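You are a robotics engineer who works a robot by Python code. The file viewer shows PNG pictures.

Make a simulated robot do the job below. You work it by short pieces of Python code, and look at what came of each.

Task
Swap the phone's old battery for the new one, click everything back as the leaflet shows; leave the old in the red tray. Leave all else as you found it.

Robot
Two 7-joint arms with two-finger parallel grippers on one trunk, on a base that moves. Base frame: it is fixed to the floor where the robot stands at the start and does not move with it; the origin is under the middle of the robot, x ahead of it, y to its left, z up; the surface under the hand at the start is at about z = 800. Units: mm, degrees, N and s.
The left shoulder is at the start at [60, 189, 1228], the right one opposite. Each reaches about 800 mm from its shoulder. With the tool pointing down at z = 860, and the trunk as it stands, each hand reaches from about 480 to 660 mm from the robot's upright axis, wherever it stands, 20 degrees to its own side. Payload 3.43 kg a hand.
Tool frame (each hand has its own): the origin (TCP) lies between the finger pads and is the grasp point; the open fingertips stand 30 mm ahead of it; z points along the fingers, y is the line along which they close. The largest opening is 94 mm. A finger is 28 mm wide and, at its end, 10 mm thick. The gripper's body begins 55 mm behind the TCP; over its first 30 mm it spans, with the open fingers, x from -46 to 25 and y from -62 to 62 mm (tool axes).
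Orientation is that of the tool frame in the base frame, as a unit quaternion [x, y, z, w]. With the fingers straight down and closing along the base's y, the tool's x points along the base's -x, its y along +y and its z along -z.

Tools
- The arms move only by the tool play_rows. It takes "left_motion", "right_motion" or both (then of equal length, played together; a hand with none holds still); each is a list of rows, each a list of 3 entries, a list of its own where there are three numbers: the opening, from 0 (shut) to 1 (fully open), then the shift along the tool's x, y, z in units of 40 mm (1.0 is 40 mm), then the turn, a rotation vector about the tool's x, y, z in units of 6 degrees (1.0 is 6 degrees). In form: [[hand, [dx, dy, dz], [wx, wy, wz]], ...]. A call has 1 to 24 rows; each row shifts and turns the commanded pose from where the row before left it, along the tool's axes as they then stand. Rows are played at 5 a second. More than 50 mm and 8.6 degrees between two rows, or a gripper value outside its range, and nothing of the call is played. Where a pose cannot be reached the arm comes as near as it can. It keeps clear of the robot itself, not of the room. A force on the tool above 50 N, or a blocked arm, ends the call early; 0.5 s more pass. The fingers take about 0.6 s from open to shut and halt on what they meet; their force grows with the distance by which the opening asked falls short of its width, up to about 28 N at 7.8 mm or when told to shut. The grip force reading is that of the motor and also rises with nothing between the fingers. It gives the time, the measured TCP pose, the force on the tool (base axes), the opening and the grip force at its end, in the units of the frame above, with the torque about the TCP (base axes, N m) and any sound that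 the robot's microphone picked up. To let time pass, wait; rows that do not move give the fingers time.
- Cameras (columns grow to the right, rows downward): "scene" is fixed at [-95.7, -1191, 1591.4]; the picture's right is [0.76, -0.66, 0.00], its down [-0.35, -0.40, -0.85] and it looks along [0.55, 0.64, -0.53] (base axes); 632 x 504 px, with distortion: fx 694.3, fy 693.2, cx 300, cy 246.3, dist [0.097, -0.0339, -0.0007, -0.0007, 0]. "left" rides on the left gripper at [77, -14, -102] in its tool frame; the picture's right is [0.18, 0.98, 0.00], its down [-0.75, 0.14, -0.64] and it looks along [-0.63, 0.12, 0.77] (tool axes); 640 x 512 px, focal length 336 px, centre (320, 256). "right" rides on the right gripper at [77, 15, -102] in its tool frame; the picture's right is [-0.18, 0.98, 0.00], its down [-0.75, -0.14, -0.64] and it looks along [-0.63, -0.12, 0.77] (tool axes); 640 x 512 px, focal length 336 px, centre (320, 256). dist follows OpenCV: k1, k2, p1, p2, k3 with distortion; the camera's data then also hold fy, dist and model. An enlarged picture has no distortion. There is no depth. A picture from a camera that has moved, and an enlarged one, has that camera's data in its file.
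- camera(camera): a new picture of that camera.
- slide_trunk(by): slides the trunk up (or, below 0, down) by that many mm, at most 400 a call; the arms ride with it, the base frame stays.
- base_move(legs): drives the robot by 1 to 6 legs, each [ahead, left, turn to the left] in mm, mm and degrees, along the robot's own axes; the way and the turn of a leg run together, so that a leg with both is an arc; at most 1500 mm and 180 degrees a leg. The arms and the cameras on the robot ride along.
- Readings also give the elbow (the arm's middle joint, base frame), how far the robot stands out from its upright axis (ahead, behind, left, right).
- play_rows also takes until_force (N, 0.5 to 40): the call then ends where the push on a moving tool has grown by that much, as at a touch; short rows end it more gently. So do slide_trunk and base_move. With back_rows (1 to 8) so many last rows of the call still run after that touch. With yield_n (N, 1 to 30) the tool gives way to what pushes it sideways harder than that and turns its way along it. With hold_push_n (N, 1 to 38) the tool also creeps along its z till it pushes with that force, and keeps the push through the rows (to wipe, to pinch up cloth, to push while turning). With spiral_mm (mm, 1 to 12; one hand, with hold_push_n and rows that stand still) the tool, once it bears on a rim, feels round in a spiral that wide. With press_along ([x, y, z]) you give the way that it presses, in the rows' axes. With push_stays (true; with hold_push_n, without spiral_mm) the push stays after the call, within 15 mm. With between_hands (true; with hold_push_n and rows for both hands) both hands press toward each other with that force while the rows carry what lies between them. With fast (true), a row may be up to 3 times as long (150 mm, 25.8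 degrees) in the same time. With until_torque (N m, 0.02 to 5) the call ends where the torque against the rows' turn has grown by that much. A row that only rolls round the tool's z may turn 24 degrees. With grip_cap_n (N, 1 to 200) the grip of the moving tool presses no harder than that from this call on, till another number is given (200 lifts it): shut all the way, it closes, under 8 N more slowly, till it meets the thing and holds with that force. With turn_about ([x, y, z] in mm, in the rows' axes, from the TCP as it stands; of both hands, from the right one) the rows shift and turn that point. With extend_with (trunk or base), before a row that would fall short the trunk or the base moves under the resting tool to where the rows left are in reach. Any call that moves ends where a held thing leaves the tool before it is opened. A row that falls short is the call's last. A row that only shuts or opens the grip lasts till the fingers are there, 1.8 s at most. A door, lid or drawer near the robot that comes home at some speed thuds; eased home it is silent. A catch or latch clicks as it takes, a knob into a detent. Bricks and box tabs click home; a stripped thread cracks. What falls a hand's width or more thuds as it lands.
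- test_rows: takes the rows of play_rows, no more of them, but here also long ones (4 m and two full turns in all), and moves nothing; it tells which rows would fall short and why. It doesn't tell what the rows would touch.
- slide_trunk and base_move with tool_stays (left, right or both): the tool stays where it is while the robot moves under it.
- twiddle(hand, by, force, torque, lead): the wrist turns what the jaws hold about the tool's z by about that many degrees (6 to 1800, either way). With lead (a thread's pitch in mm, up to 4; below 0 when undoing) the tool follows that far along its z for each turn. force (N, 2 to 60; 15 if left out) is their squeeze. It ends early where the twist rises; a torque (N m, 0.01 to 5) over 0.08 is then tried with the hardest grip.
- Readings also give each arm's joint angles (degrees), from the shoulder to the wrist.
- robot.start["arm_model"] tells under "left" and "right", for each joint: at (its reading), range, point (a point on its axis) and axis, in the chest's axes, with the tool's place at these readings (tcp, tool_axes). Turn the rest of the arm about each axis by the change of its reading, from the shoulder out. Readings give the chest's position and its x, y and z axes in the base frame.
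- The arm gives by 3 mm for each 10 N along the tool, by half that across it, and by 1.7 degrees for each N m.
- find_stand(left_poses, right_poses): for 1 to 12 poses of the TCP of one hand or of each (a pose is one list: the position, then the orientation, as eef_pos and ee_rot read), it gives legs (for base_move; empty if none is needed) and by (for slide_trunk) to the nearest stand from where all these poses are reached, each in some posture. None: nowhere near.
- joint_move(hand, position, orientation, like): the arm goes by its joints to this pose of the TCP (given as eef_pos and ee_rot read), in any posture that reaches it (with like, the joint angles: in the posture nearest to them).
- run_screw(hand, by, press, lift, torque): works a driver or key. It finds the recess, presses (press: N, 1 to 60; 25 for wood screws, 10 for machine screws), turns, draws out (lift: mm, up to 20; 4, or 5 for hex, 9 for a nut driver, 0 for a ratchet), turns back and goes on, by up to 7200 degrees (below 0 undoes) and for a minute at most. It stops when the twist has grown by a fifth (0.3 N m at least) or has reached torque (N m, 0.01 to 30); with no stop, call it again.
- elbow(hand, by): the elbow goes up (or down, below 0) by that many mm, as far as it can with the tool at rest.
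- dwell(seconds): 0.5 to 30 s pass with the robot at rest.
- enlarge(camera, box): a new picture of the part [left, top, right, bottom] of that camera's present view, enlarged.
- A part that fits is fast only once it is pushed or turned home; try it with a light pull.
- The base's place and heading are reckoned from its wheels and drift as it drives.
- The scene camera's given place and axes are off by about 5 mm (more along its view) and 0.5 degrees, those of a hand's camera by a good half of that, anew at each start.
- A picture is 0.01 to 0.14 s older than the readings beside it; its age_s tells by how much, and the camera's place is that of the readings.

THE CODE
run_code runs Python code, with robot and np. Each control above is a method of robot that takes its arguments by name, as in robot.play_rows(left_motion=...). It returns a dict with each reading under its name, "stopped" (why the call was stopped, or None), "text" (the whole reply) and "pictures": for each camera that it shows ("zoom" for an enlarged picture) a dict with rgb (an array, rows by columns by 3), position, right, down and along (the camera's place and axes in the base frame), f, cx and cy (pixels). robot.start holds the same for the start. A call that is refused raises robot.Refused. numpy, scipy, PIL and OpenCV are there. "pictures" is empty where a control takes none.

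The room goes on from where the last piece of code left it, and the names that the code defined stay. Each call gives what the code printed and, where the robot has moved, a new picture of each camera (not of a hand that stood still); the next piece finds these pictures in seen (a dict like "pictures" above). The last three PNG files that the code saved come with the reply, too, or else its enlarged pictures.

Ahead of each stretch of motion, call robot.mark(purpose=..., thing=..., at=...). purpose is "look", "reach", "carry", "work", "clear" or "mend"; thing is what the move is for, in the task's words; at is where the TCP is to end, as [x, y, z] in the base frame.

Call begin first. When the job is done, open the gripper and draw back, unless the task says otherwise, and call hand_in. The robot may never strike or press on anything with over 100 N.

Request:
begin()

```text
The code runs in /workdir/runs/start0.
t: 0.0
left_eef_pos: [407.8, -72.2, 980.2]
left_ee_rot: [0.0, 1.0, 0.002, -0.001]
left_contact_force: [0.1, 1.3, -0.5]
left_ft_torque: [-0.01, -0.02, -0.02]
left_finger_gap: 94.2
left_gripper_force: 0.0
left_joint angles: [-36.8, 41.7, 18.2, 88.3, 0.0, 31.8, 36.8]
left_elbow: [269.4, 34.0, 1397.9]
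right_eef_pos: [338.8, -433.5, 999.4]
right_ee_rot: [0.001, 1.0, 0.001, -0.001]
right_contact_force: [-1.3, 0.2, -0.1]
right_ft_torque: [0.01, 0.0, -0.01]
right_finger_gap: 94.0
right_gripper_force: 0.1
right_joint angles: [41.1, 32.0, 17.6, 106.4, 0.0, 24.0, -41.1]
right_elbow: [229.3, -338.9, 1437.5]
trunk travel left (down, up): [-800.0, 190.0]
robot x, y, heading: [-0.5, -3.9, -0.1]
stands out: [463.0, 230.0, 279.0, 495.0]
chest position: [1.9, -1.6, 1227.6]
chest axes: [[1.0, 0.0, -0.0015], [0.0, 1.0, 0.0016], [0.0015, -0.0016, 1.0]]
at 0 s; pictures: scene, right, left
```

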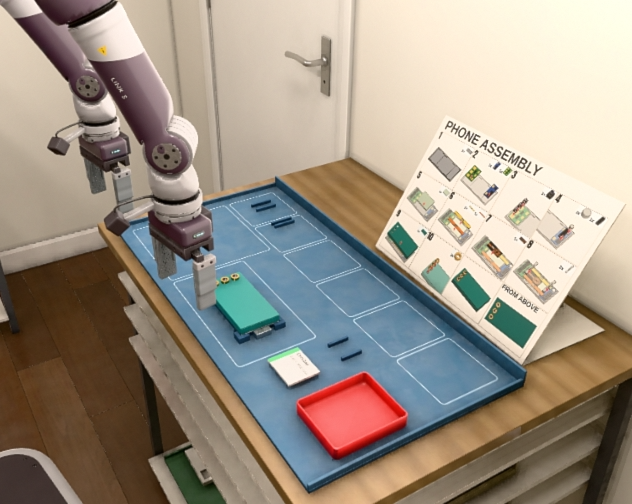

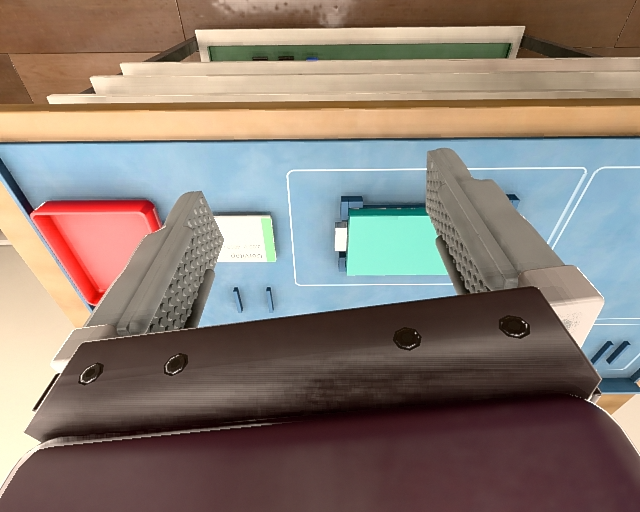

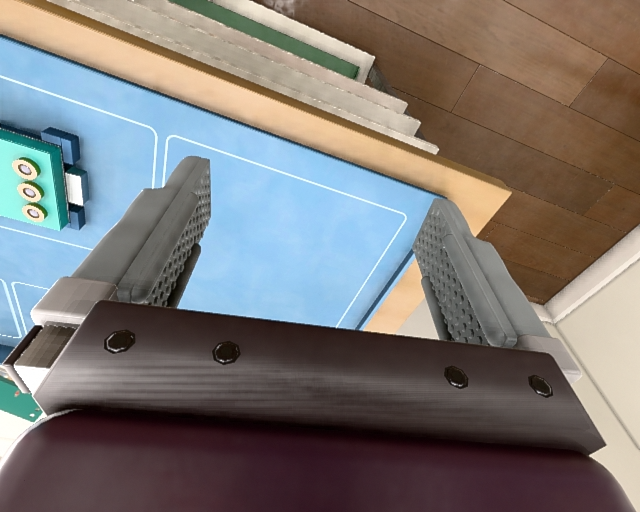

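```python
from PIL import Image
print(robot.start.keys())
def save(p,name):
    Image.fromarray(p['rgb']).save(name)
r=robot.enlarge(camera='scene',box=[370,110,630,370]); print(r['text']); save(r['pictures']['zoom'],'a.png')
print({k:v for k,v in r['pictures']['zoom'].items() if k!='rgb'}, r['pictures']['zoom']['rgb'].shape)
r=robot.enlarge(camera='scene',box=[200,255,305,360]); save(r['pictures']['zoom'],'b.png')
r=robot.enlarge(camera='scene',box=[255,320,375,410]); save(r['pictures']['zoom'],'c.png')
```

```text
dict_keys(['stopped', 'text', 't', 'left_eef_pos', 'left_ee_rot', 'left_contact_force', 'left_ft_torque', 'left_finger_gap', 'left_gripper_force', 'left_joint angles', 'left_elbow', 'right_eef_pos', 'right_ee_rot', 'right_contact_force', 'right_ft_torque', 'right_finger_gap', 'right_gripper_force', 'right_joint angles', 'right_elbow', 'trunk travel left (down, up)', 'robot x, y, heading', 'stands out', 'chest position', 'chest axes', 'pictures', 'arm_model'])
1.94 times; it has an f, cx and cy of its own
{'position': array([  -95.7, -1191. ,  1591.4]), 'right': array([ 0.755 , -0.6557,  0.    ]), 'down': array([-0.3497, -0.4027, -0.8459]), 'along': array([ 0.5547,  0.6386, -0.5333]), 'f': 1350.3, 'cx': -8.6, 'cy': 264.0, 'age_s': 0.11} (504, 632, 3)
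at 0 s; pictures: a.png, b.png, c.png
```

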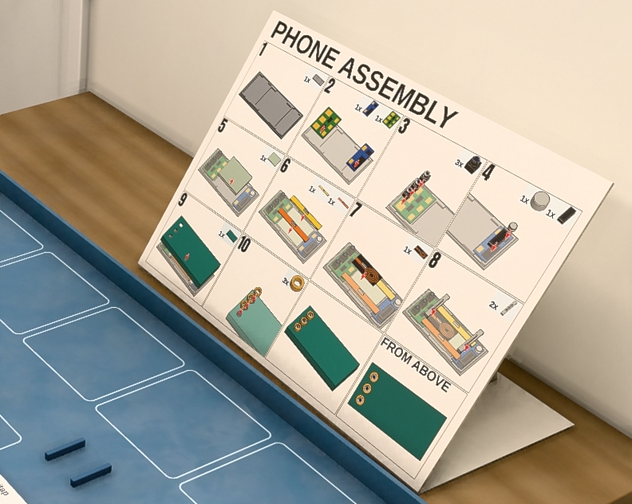

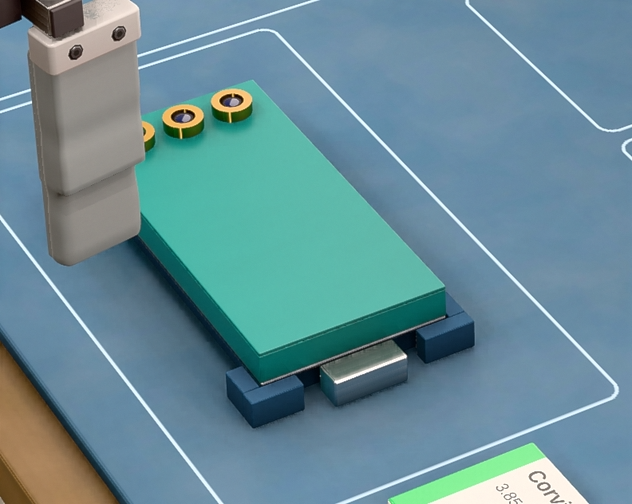

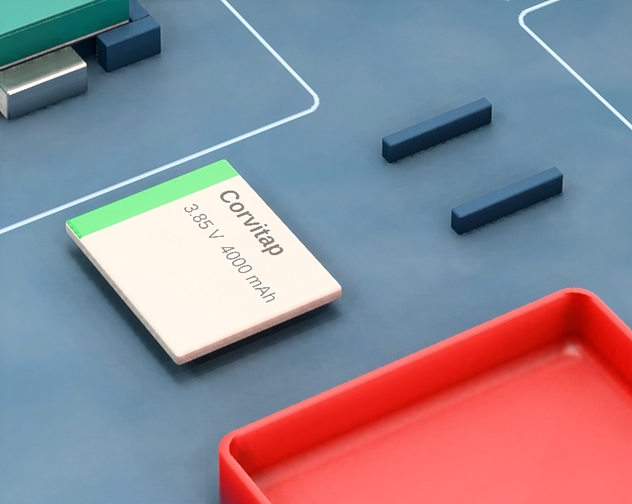

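```python
def zoom(cam,box,name,scale=1):
    r=robot.enlarge(camera=cam,box=box); p=r['pictures']['zoom']
    im=Image.fromarray(p['rgb'])
    if scale!=1: im=im.resize((int(im.width*scale),int(im.height*scale)),Image.LANCZOS)
    im.save(name); return p
zoom('scene',[415,125,520,210],'a.png',2)
zoom('scene',[490,170,595,255],'b.png',2)
zoom('scene',[395,165,500,250],'c.png',2)
```

```text
at 0 s; pictures: a.png, b.png, c.png
```

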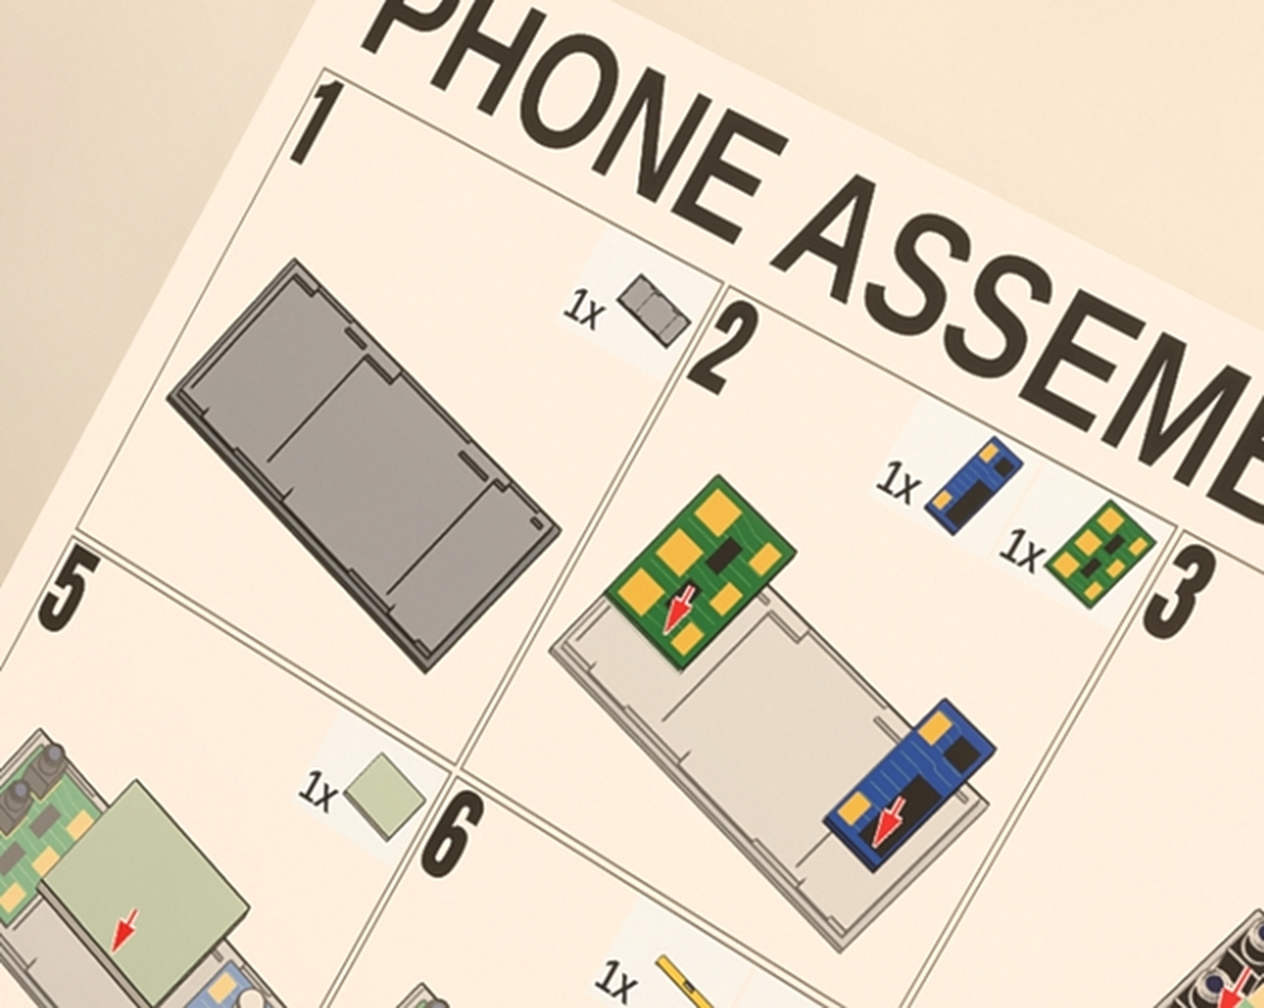

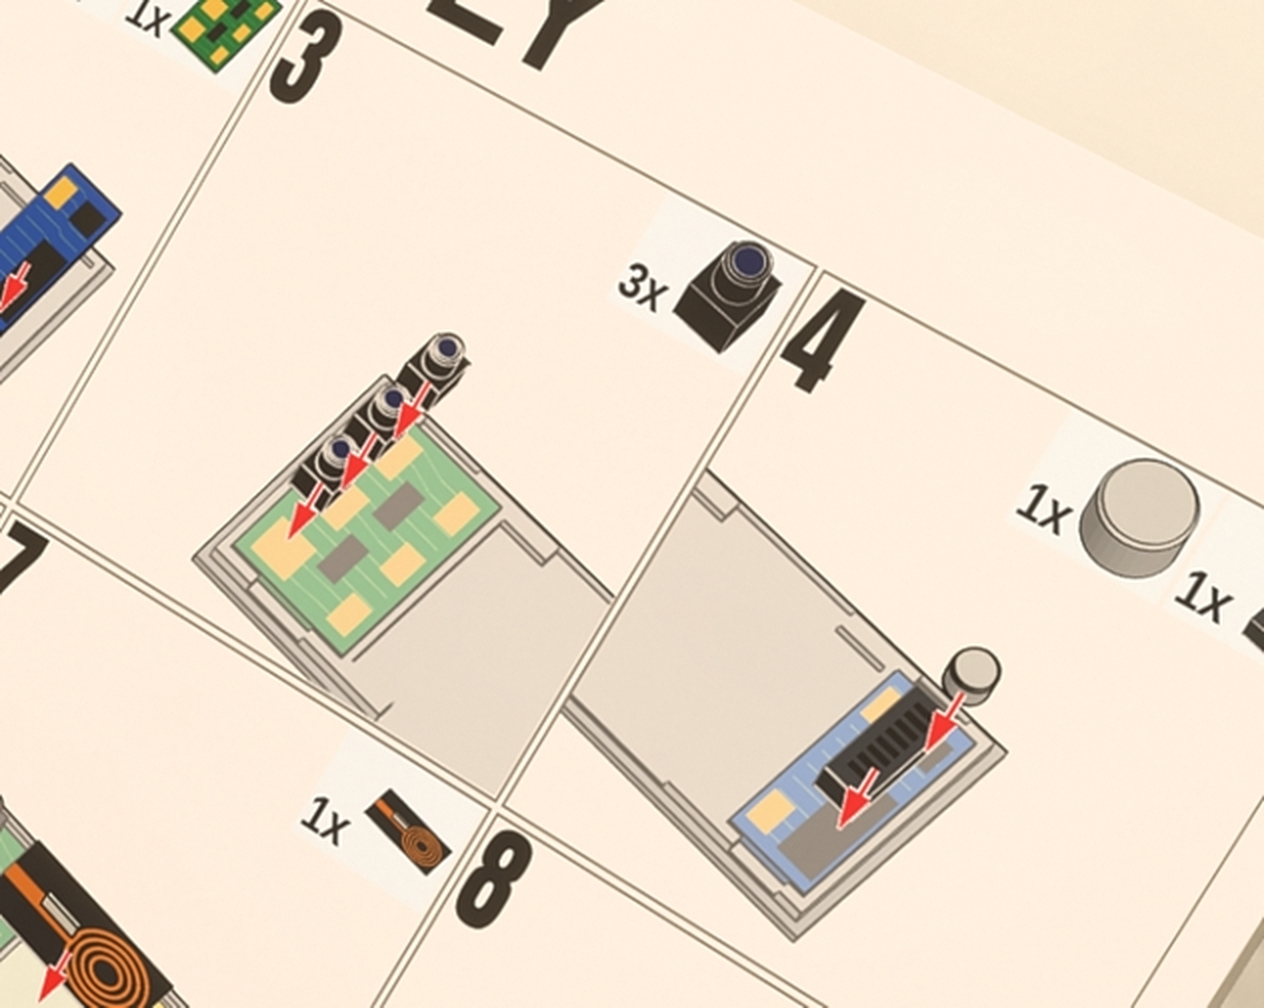

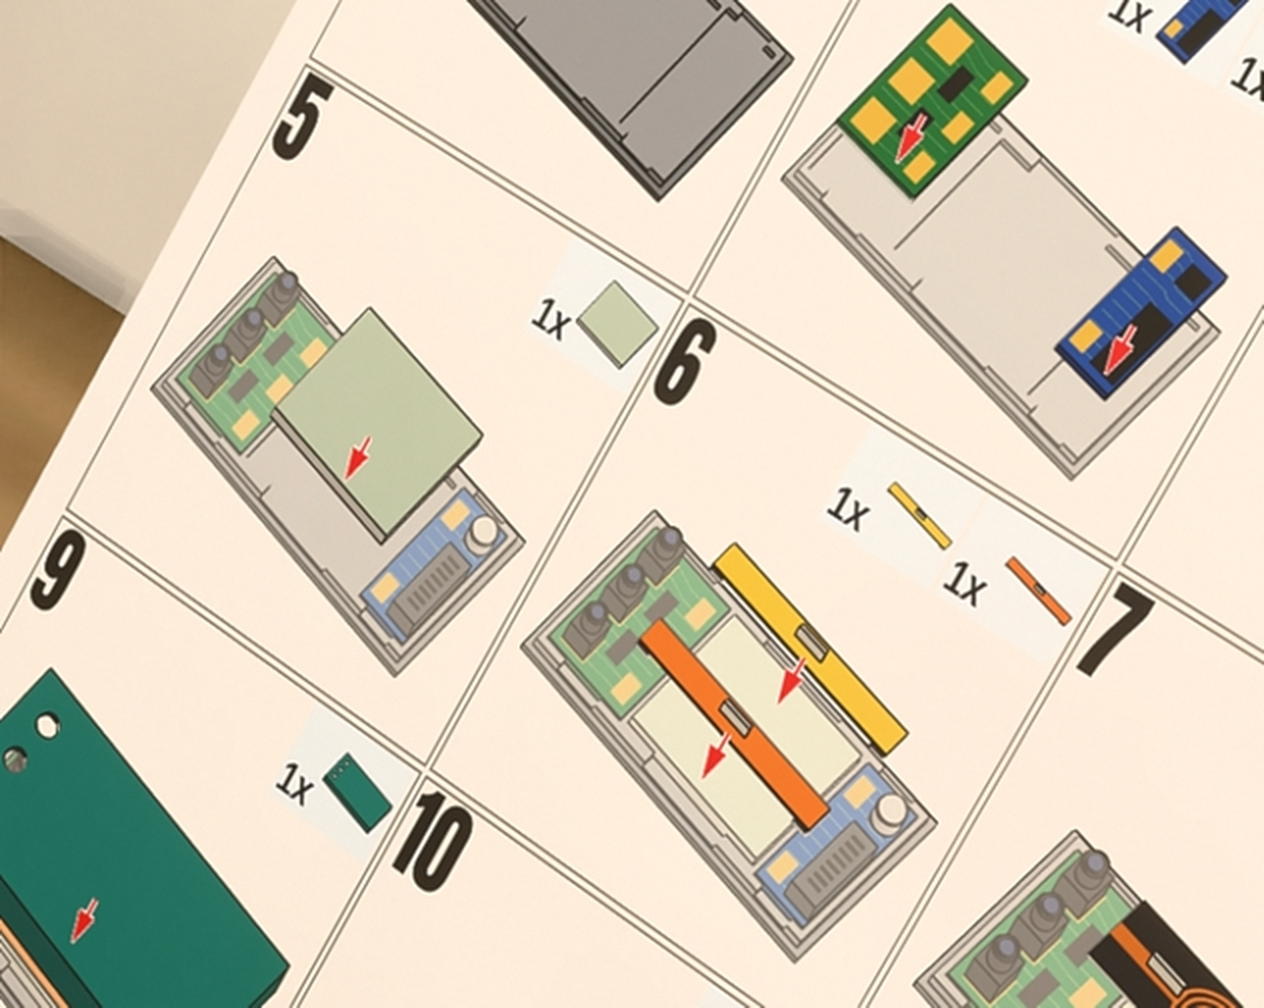

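```python
zoom('scene',[465,215,570,300],'a.png',2)
zoom('scene',[380,205,485,290],'b.png',2)
zoom('scene',[445,265,560,357],'c.png',2)
```

```text
at 0 s; pictures: a.png, b.png, c.png
```

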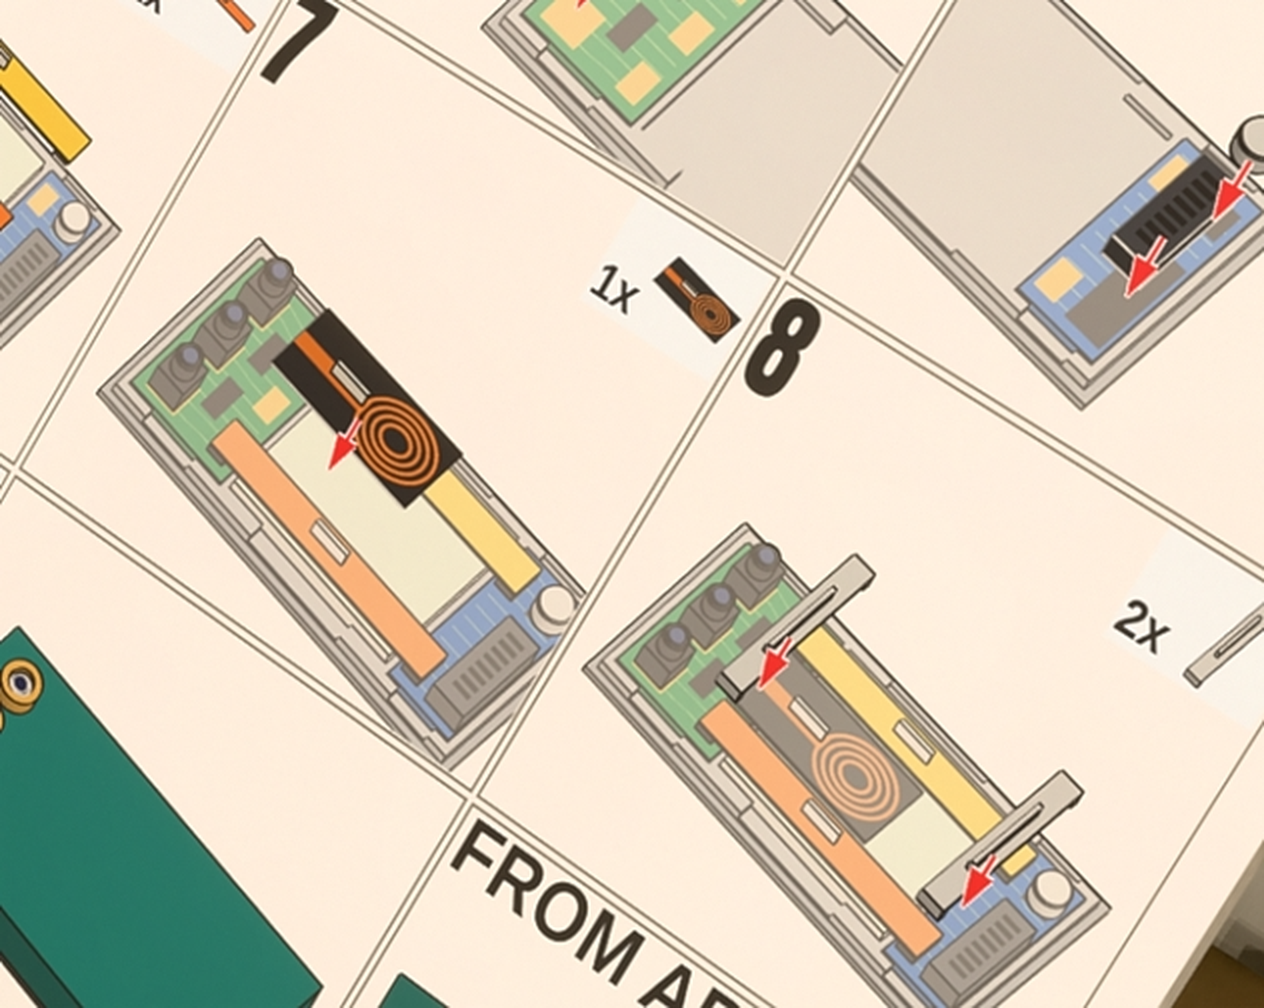

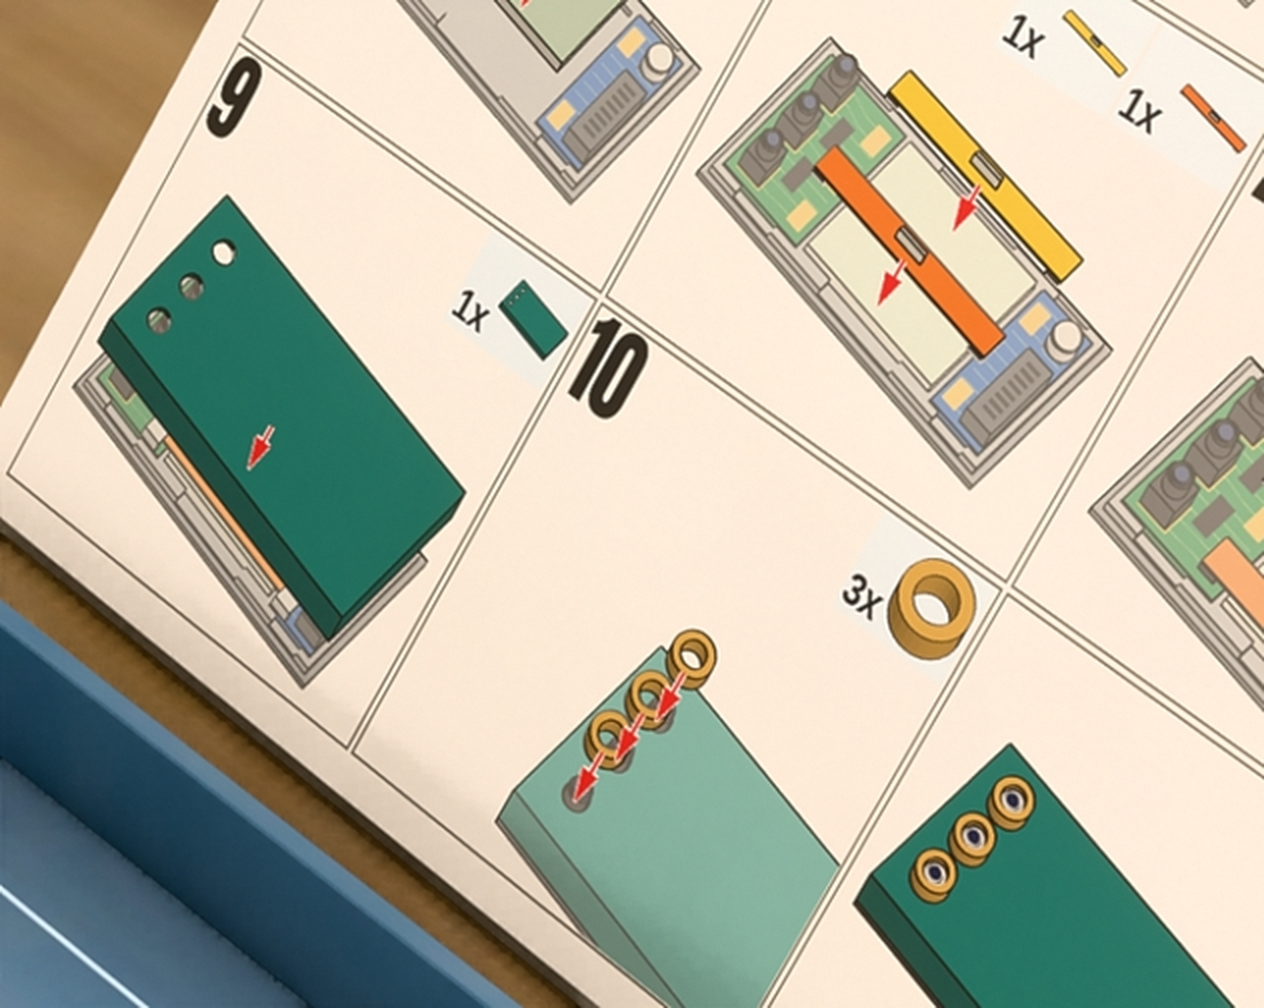

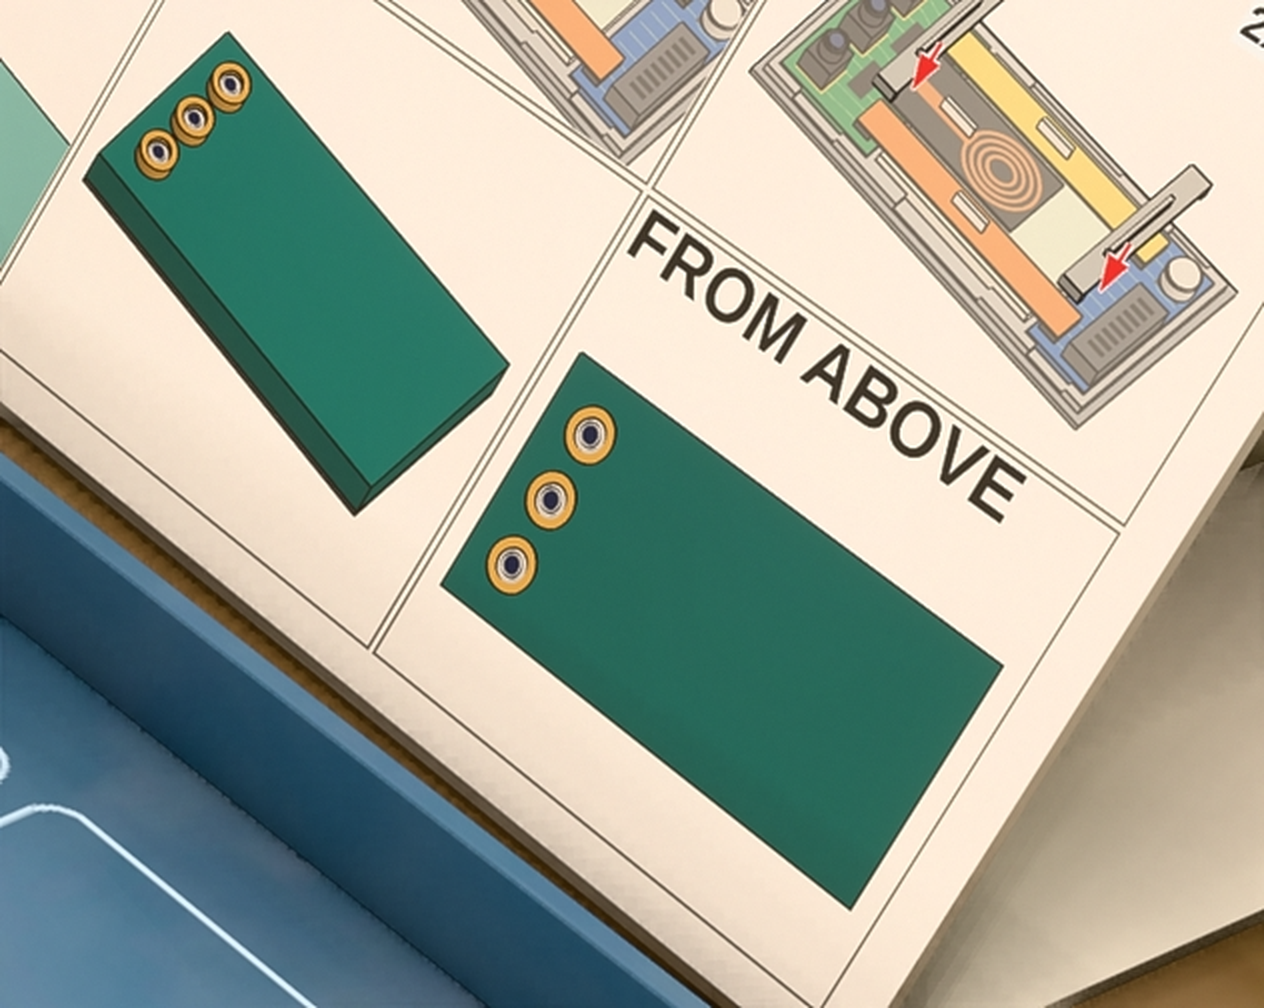

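```python
zoom('scene',[225,170,330,254],'a.png',2)
zoom('right',[320,170,480,298],'b.png',2)
zoom('left',[0,110,160,238],'c.png',2)
for k,v in robot.start['pictures'].items(): print(k,{a:b for a,b in v.items() if a!='rgb'})
print(robot.start['arm_model'])
```

```text
scene {'position': array([  -95.7, -1191. ,  1591.4]), 'right': array([ 0.755 , -0.6557,  0.    ]), 'down': array([-0.3497, -0.4027, -0.8459]), 'along': array([ 0.5547,  0.6386, -0.5333]), 'f': 694.3, 'cx': 300.0, 'cy': 246.3, 'fy': 693.2, 'dist': array([ 0.097 , -0.0339, -0.0007, -0.0007,  0.    ]), 'model': 'radial', 'age_s': 0.11}
right {'position': array([ 262.8, -419.6, 1101.9]), 'right': array([0.1839, 0.9829, 0.0012]), 'down': array([ 0.7543, -0.1419,  0.641 ]), 'along': array([ 0.6303, -0.1169, -0.7675]), 'f': 336.2, 'cx': 320.0, 'cy': 256.0, 'age_s': 0.11}
left {'position': array([ 331.9,  -87. , 1081.4]), 'right': array([-0.1839,  0.9829,  0.0014]), 'down': array([0.7543, 0.1403, 0.6414]), 'along': array([ 0.6303,  0.119 , -0.7672]), 'f': 336.2, 'cx': 320.0, 'cy': 256.0, 'age_s': 0.105}
{'left': {'at': [-36.85, 41.66, 18.22, 88.26, 0.01, 31.82, 36.84], 'range': [[-129.0, 129.0], [-18.0, 155.0], [-26.0, 95.0], [2.0, 147.0], [-164.0, 164.0], [-115.0, 55.0], [-172.0, 172.0]], 'point': [[58.3, 190.6, -99.8], [58.1, 190.8, 0.2], [142.4, 127.7, 119.0], [266.1, 35.0, 169.0], [326.4, -10.1, 114.0], [404.3, -68.6, -42.0], [404.4, -68.8, -112.0]], 'axis': [[-0.0015, 0.0016, 1.0], [0.5997, 0.8002, -0.0004], [0.5997, 0.8002, -0.0004], [0.5997, 0.8002, -0.0004], [-0.4238, 0.318, 0.8481], [0.5996, 0.8003, -0.0004], [-0.0021, 0.0021, 1.0]], 'slides': [False, False, False, False, False, False, False], 'tcp': [404.7, -69.1, -247.0], 'tool_axes': [[-1.0, 0.0, -0.0021], [0.0, 1.0, -0.0021], [0.0021, -0.0021, -1.0]]},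 'right': {'at': [41.1, 31.96, 17.64, 106.41, -0.02, 23.96, -41.09], 'range': [[-129.0, 129.0], [-18.0, 155.0], [-26.0, 95.0], [2.0, 147.0], [-164.0, 164.0], [-115.0, 55.0], [-172.0, 172.0]], 'point': [[58.3, -187.0, -99.2], [58.1, -186.9, 0.8], [121.2, -241.9, 135.7], [229.2, -336.0, 212.5], [279.7, -380.1, 147.7], [336.3, -429.5, -20.2], [336.4, -429.7, -90.2]], 'axis': [[0.0015, -0.0016, -1.0], [0.6574, 0.7535, -0.0002], [0.6574, 0.7535, -0.0002], [0.6574, 0.7535, -0.0002], [0.3078, -0.2688, -0.9127], [0.6572, 0.7537, -0.0003], [0.0019, -0.0021, -1.0]], 'slides': [False, False, False, False, False, False, False], 'tcp': [336.7, -430.0, -225.2], 'tool_axes': [[-1.0, 0.0, -0.0019], [0.0, 1.0, -0.0021], [0.0019, -0.0021, -1.0]]}}
at 0 s; pictures: a.png, b.png, c.png
```

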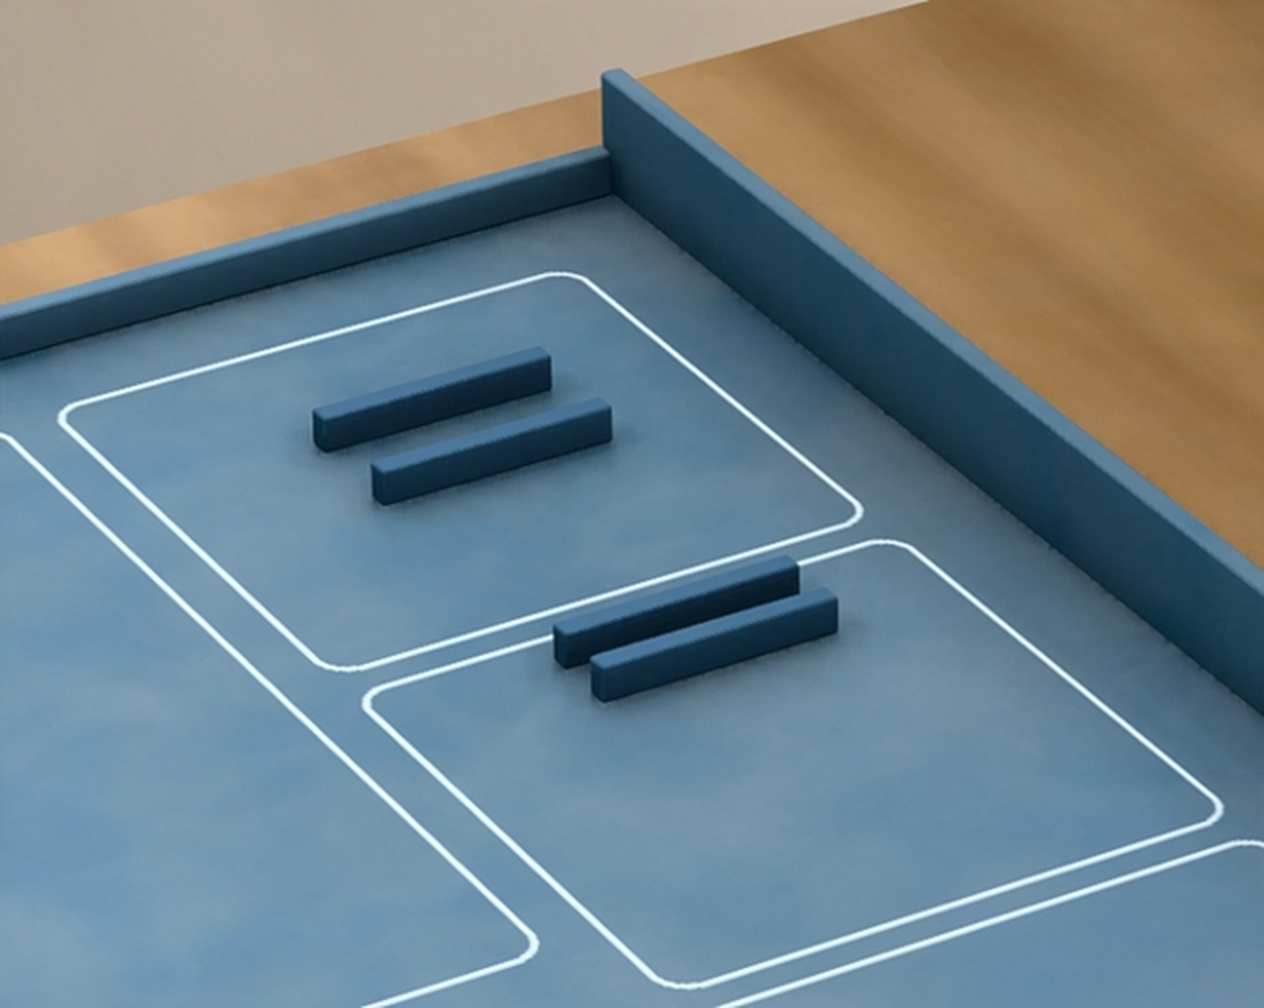

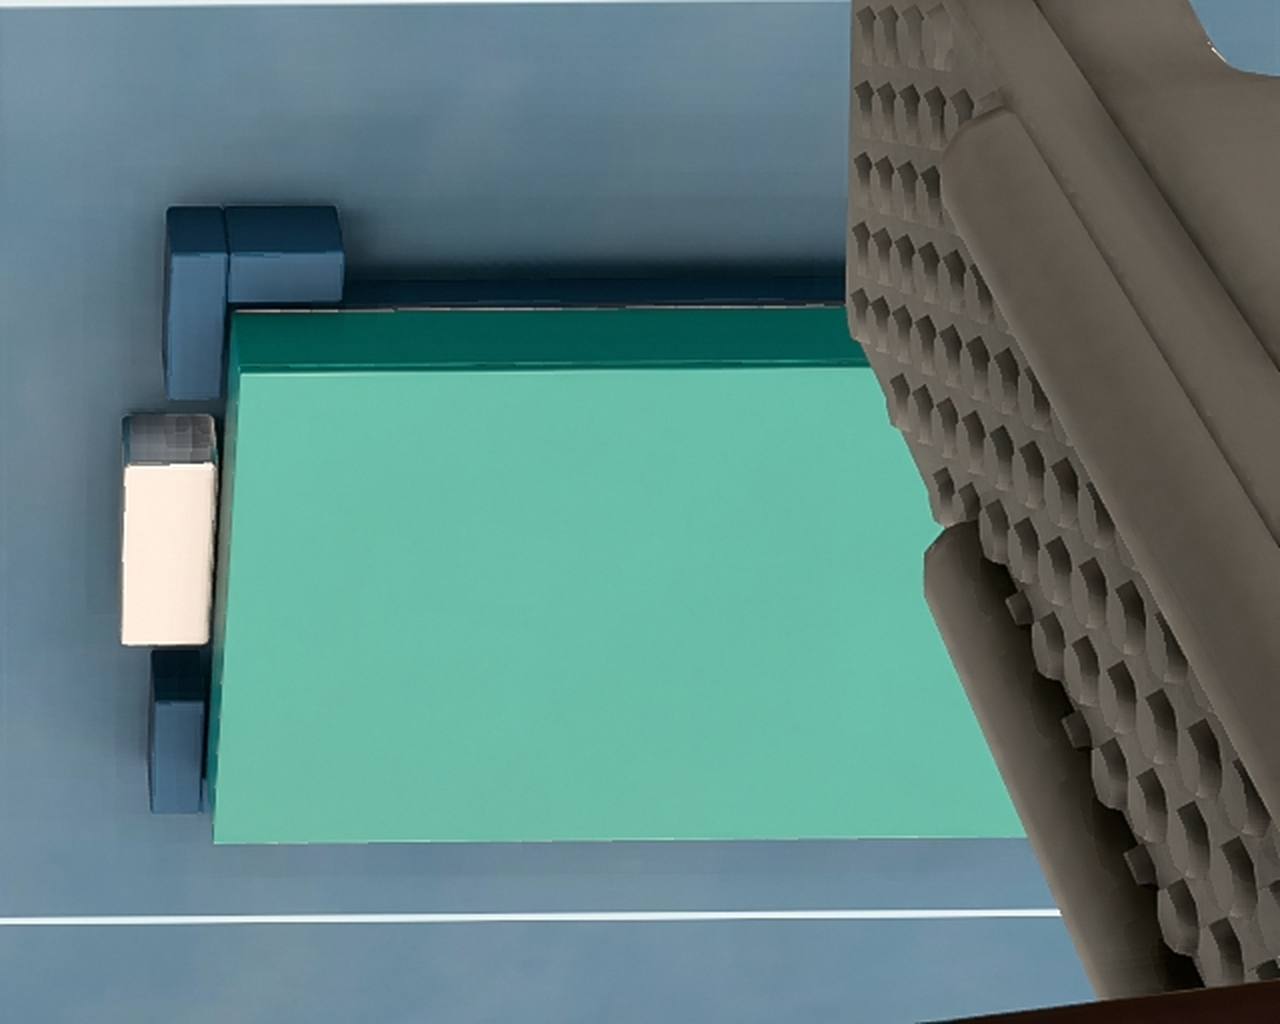

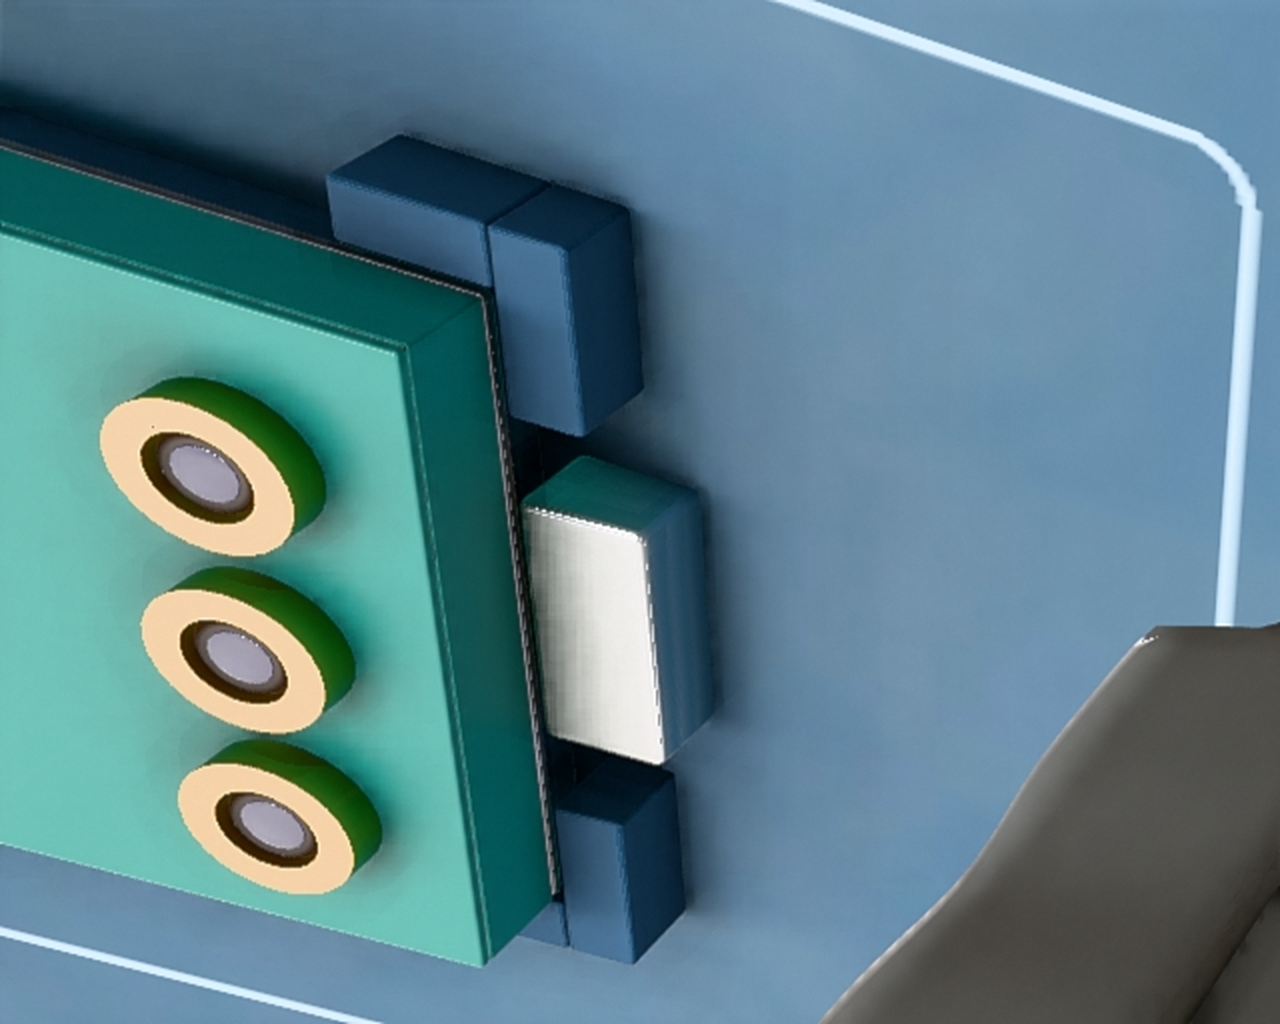

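```python
import cv2
from scipy.spatial.transform import Rotation as Rot
from scipy.optimize import least_squares
np.set_printoptions(precision=2,suppress=True,linewidth=160)
def ray(p,u,v):
    x=(u-p['cx'])/p['f']; y=(v-p['cy'])/p.get('fy',p['f'])
    if 'dist' in p:
        q=cv2.undistortPoints(np.array([[[x,y]]],float),np.eye(3),np.array(p['dist']))[0,0]; x,y=q
    d=p['along']+x*p['right']+y*p['down']; return np.array(p['position'],float),d/np.linalg.norm(d)
def hit(p,u,v,z):
    o,d=ray(p,u,v); return o+d*(z-o[2])/d[2]
def tri(*obs):
    A=np.zeros((3,3));b=np.zeros(3);rs=[]
    for p,u,v in obs:
        o,d=ray(p,u,v);M=np.eye(3)-np.outer(d,d);A+=M;b+=M@o;rs.append((o,M))
    X=np.linalg.solve(A,b); return X,[round(float(np.linalg.norm(M@(X-o))),2) for o,M in rs]
def proj(p,X):
    X=np.atleast_2d(np.array(X,float))-p['position']
    z=X@p['along'];x=X@p['right']/z;y=X@p['down']/z
    if 'dist' in p:
        k1,k2,p1,p2,k3=p['dist'];r2=x*x+y*y;s=1+k1*r2+k2*r2**2+k3*r2**3
        x,y=x*s+2*p1*x*y+p2*(r2+2*x*x),y*s+p1*(r2+2*y*y)+2*p2*x*y
    return np.c_[p['cx']+p['f']*x,p['cy']+p.get('fy',p['f'])*y]
def zoom(cam,box,name=None,scale=2):
    r=robot.enlarge(camera=cam,box=[int(round(b)) for b in box]); p=dict(r['pictures']['zoom'])
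    im=Image.fromarray(p['rgb'])
    if scale!=1:
        im=im.resize((int(im.width*scale),int(im.height*scale)),Image.BICUBIC)
        p['rgb']=np.array(im); p['f']*=scale; p['cx']=(p['cx']+.5)*scale-.5; p['cy']=(p['cy']+.5)*scale-.5
    if name: im.save(name)
    return p
S0=robot.start['pictures']
zs=zoom('scene',[195,262,300,346],'a.png')
zr=zoom('right',[325,185,445,281],'b.png')
zl=zoom('left',[0,120,144,235],'c.png')
for z in (zs,zr,zl): print({a:b for a,b in z.items() if a!='rgb'})
```

```text
{'position': array([  -95.7, -1191. ,  1591.4]), 'right': array([ 0.76, -0.66,  0.  ]), 'down': array([-0.35, -0.4 , -0.85]), 'along': array([ 0.55,  0.64, -0.53]), 'f': 8337.0, 'cx': 1260.9, 'cy': -188.5, 'age_s': 0.11}
{'position': array([ 262.8, -419.6, 1101.9]), 'right': array([0.18, 0.98, 0.  ]), 'down': array([ 0.75, -0.14,  0.64]), 'along': array([ 0.63, -0.12, -0.77]), 'f': 3586.0, 'cx': -52.9, 'cy': 757.9, 'age_s': 0.11}
{'position': array([ 331.9,  -87. , 1081.4]), 'right': array([-0.18,  0.98,  0.  ]), 'down': array([0.75, 0.14, 0.64]), 'along': array([ 0.63,  0.12, -0.77]), 'f': 2988.4, 'cx': 2844.9, 'cy': 1210.3, 'age_s': 0.105}
at 0 s; pictures: a.png, b.png, c.png
```

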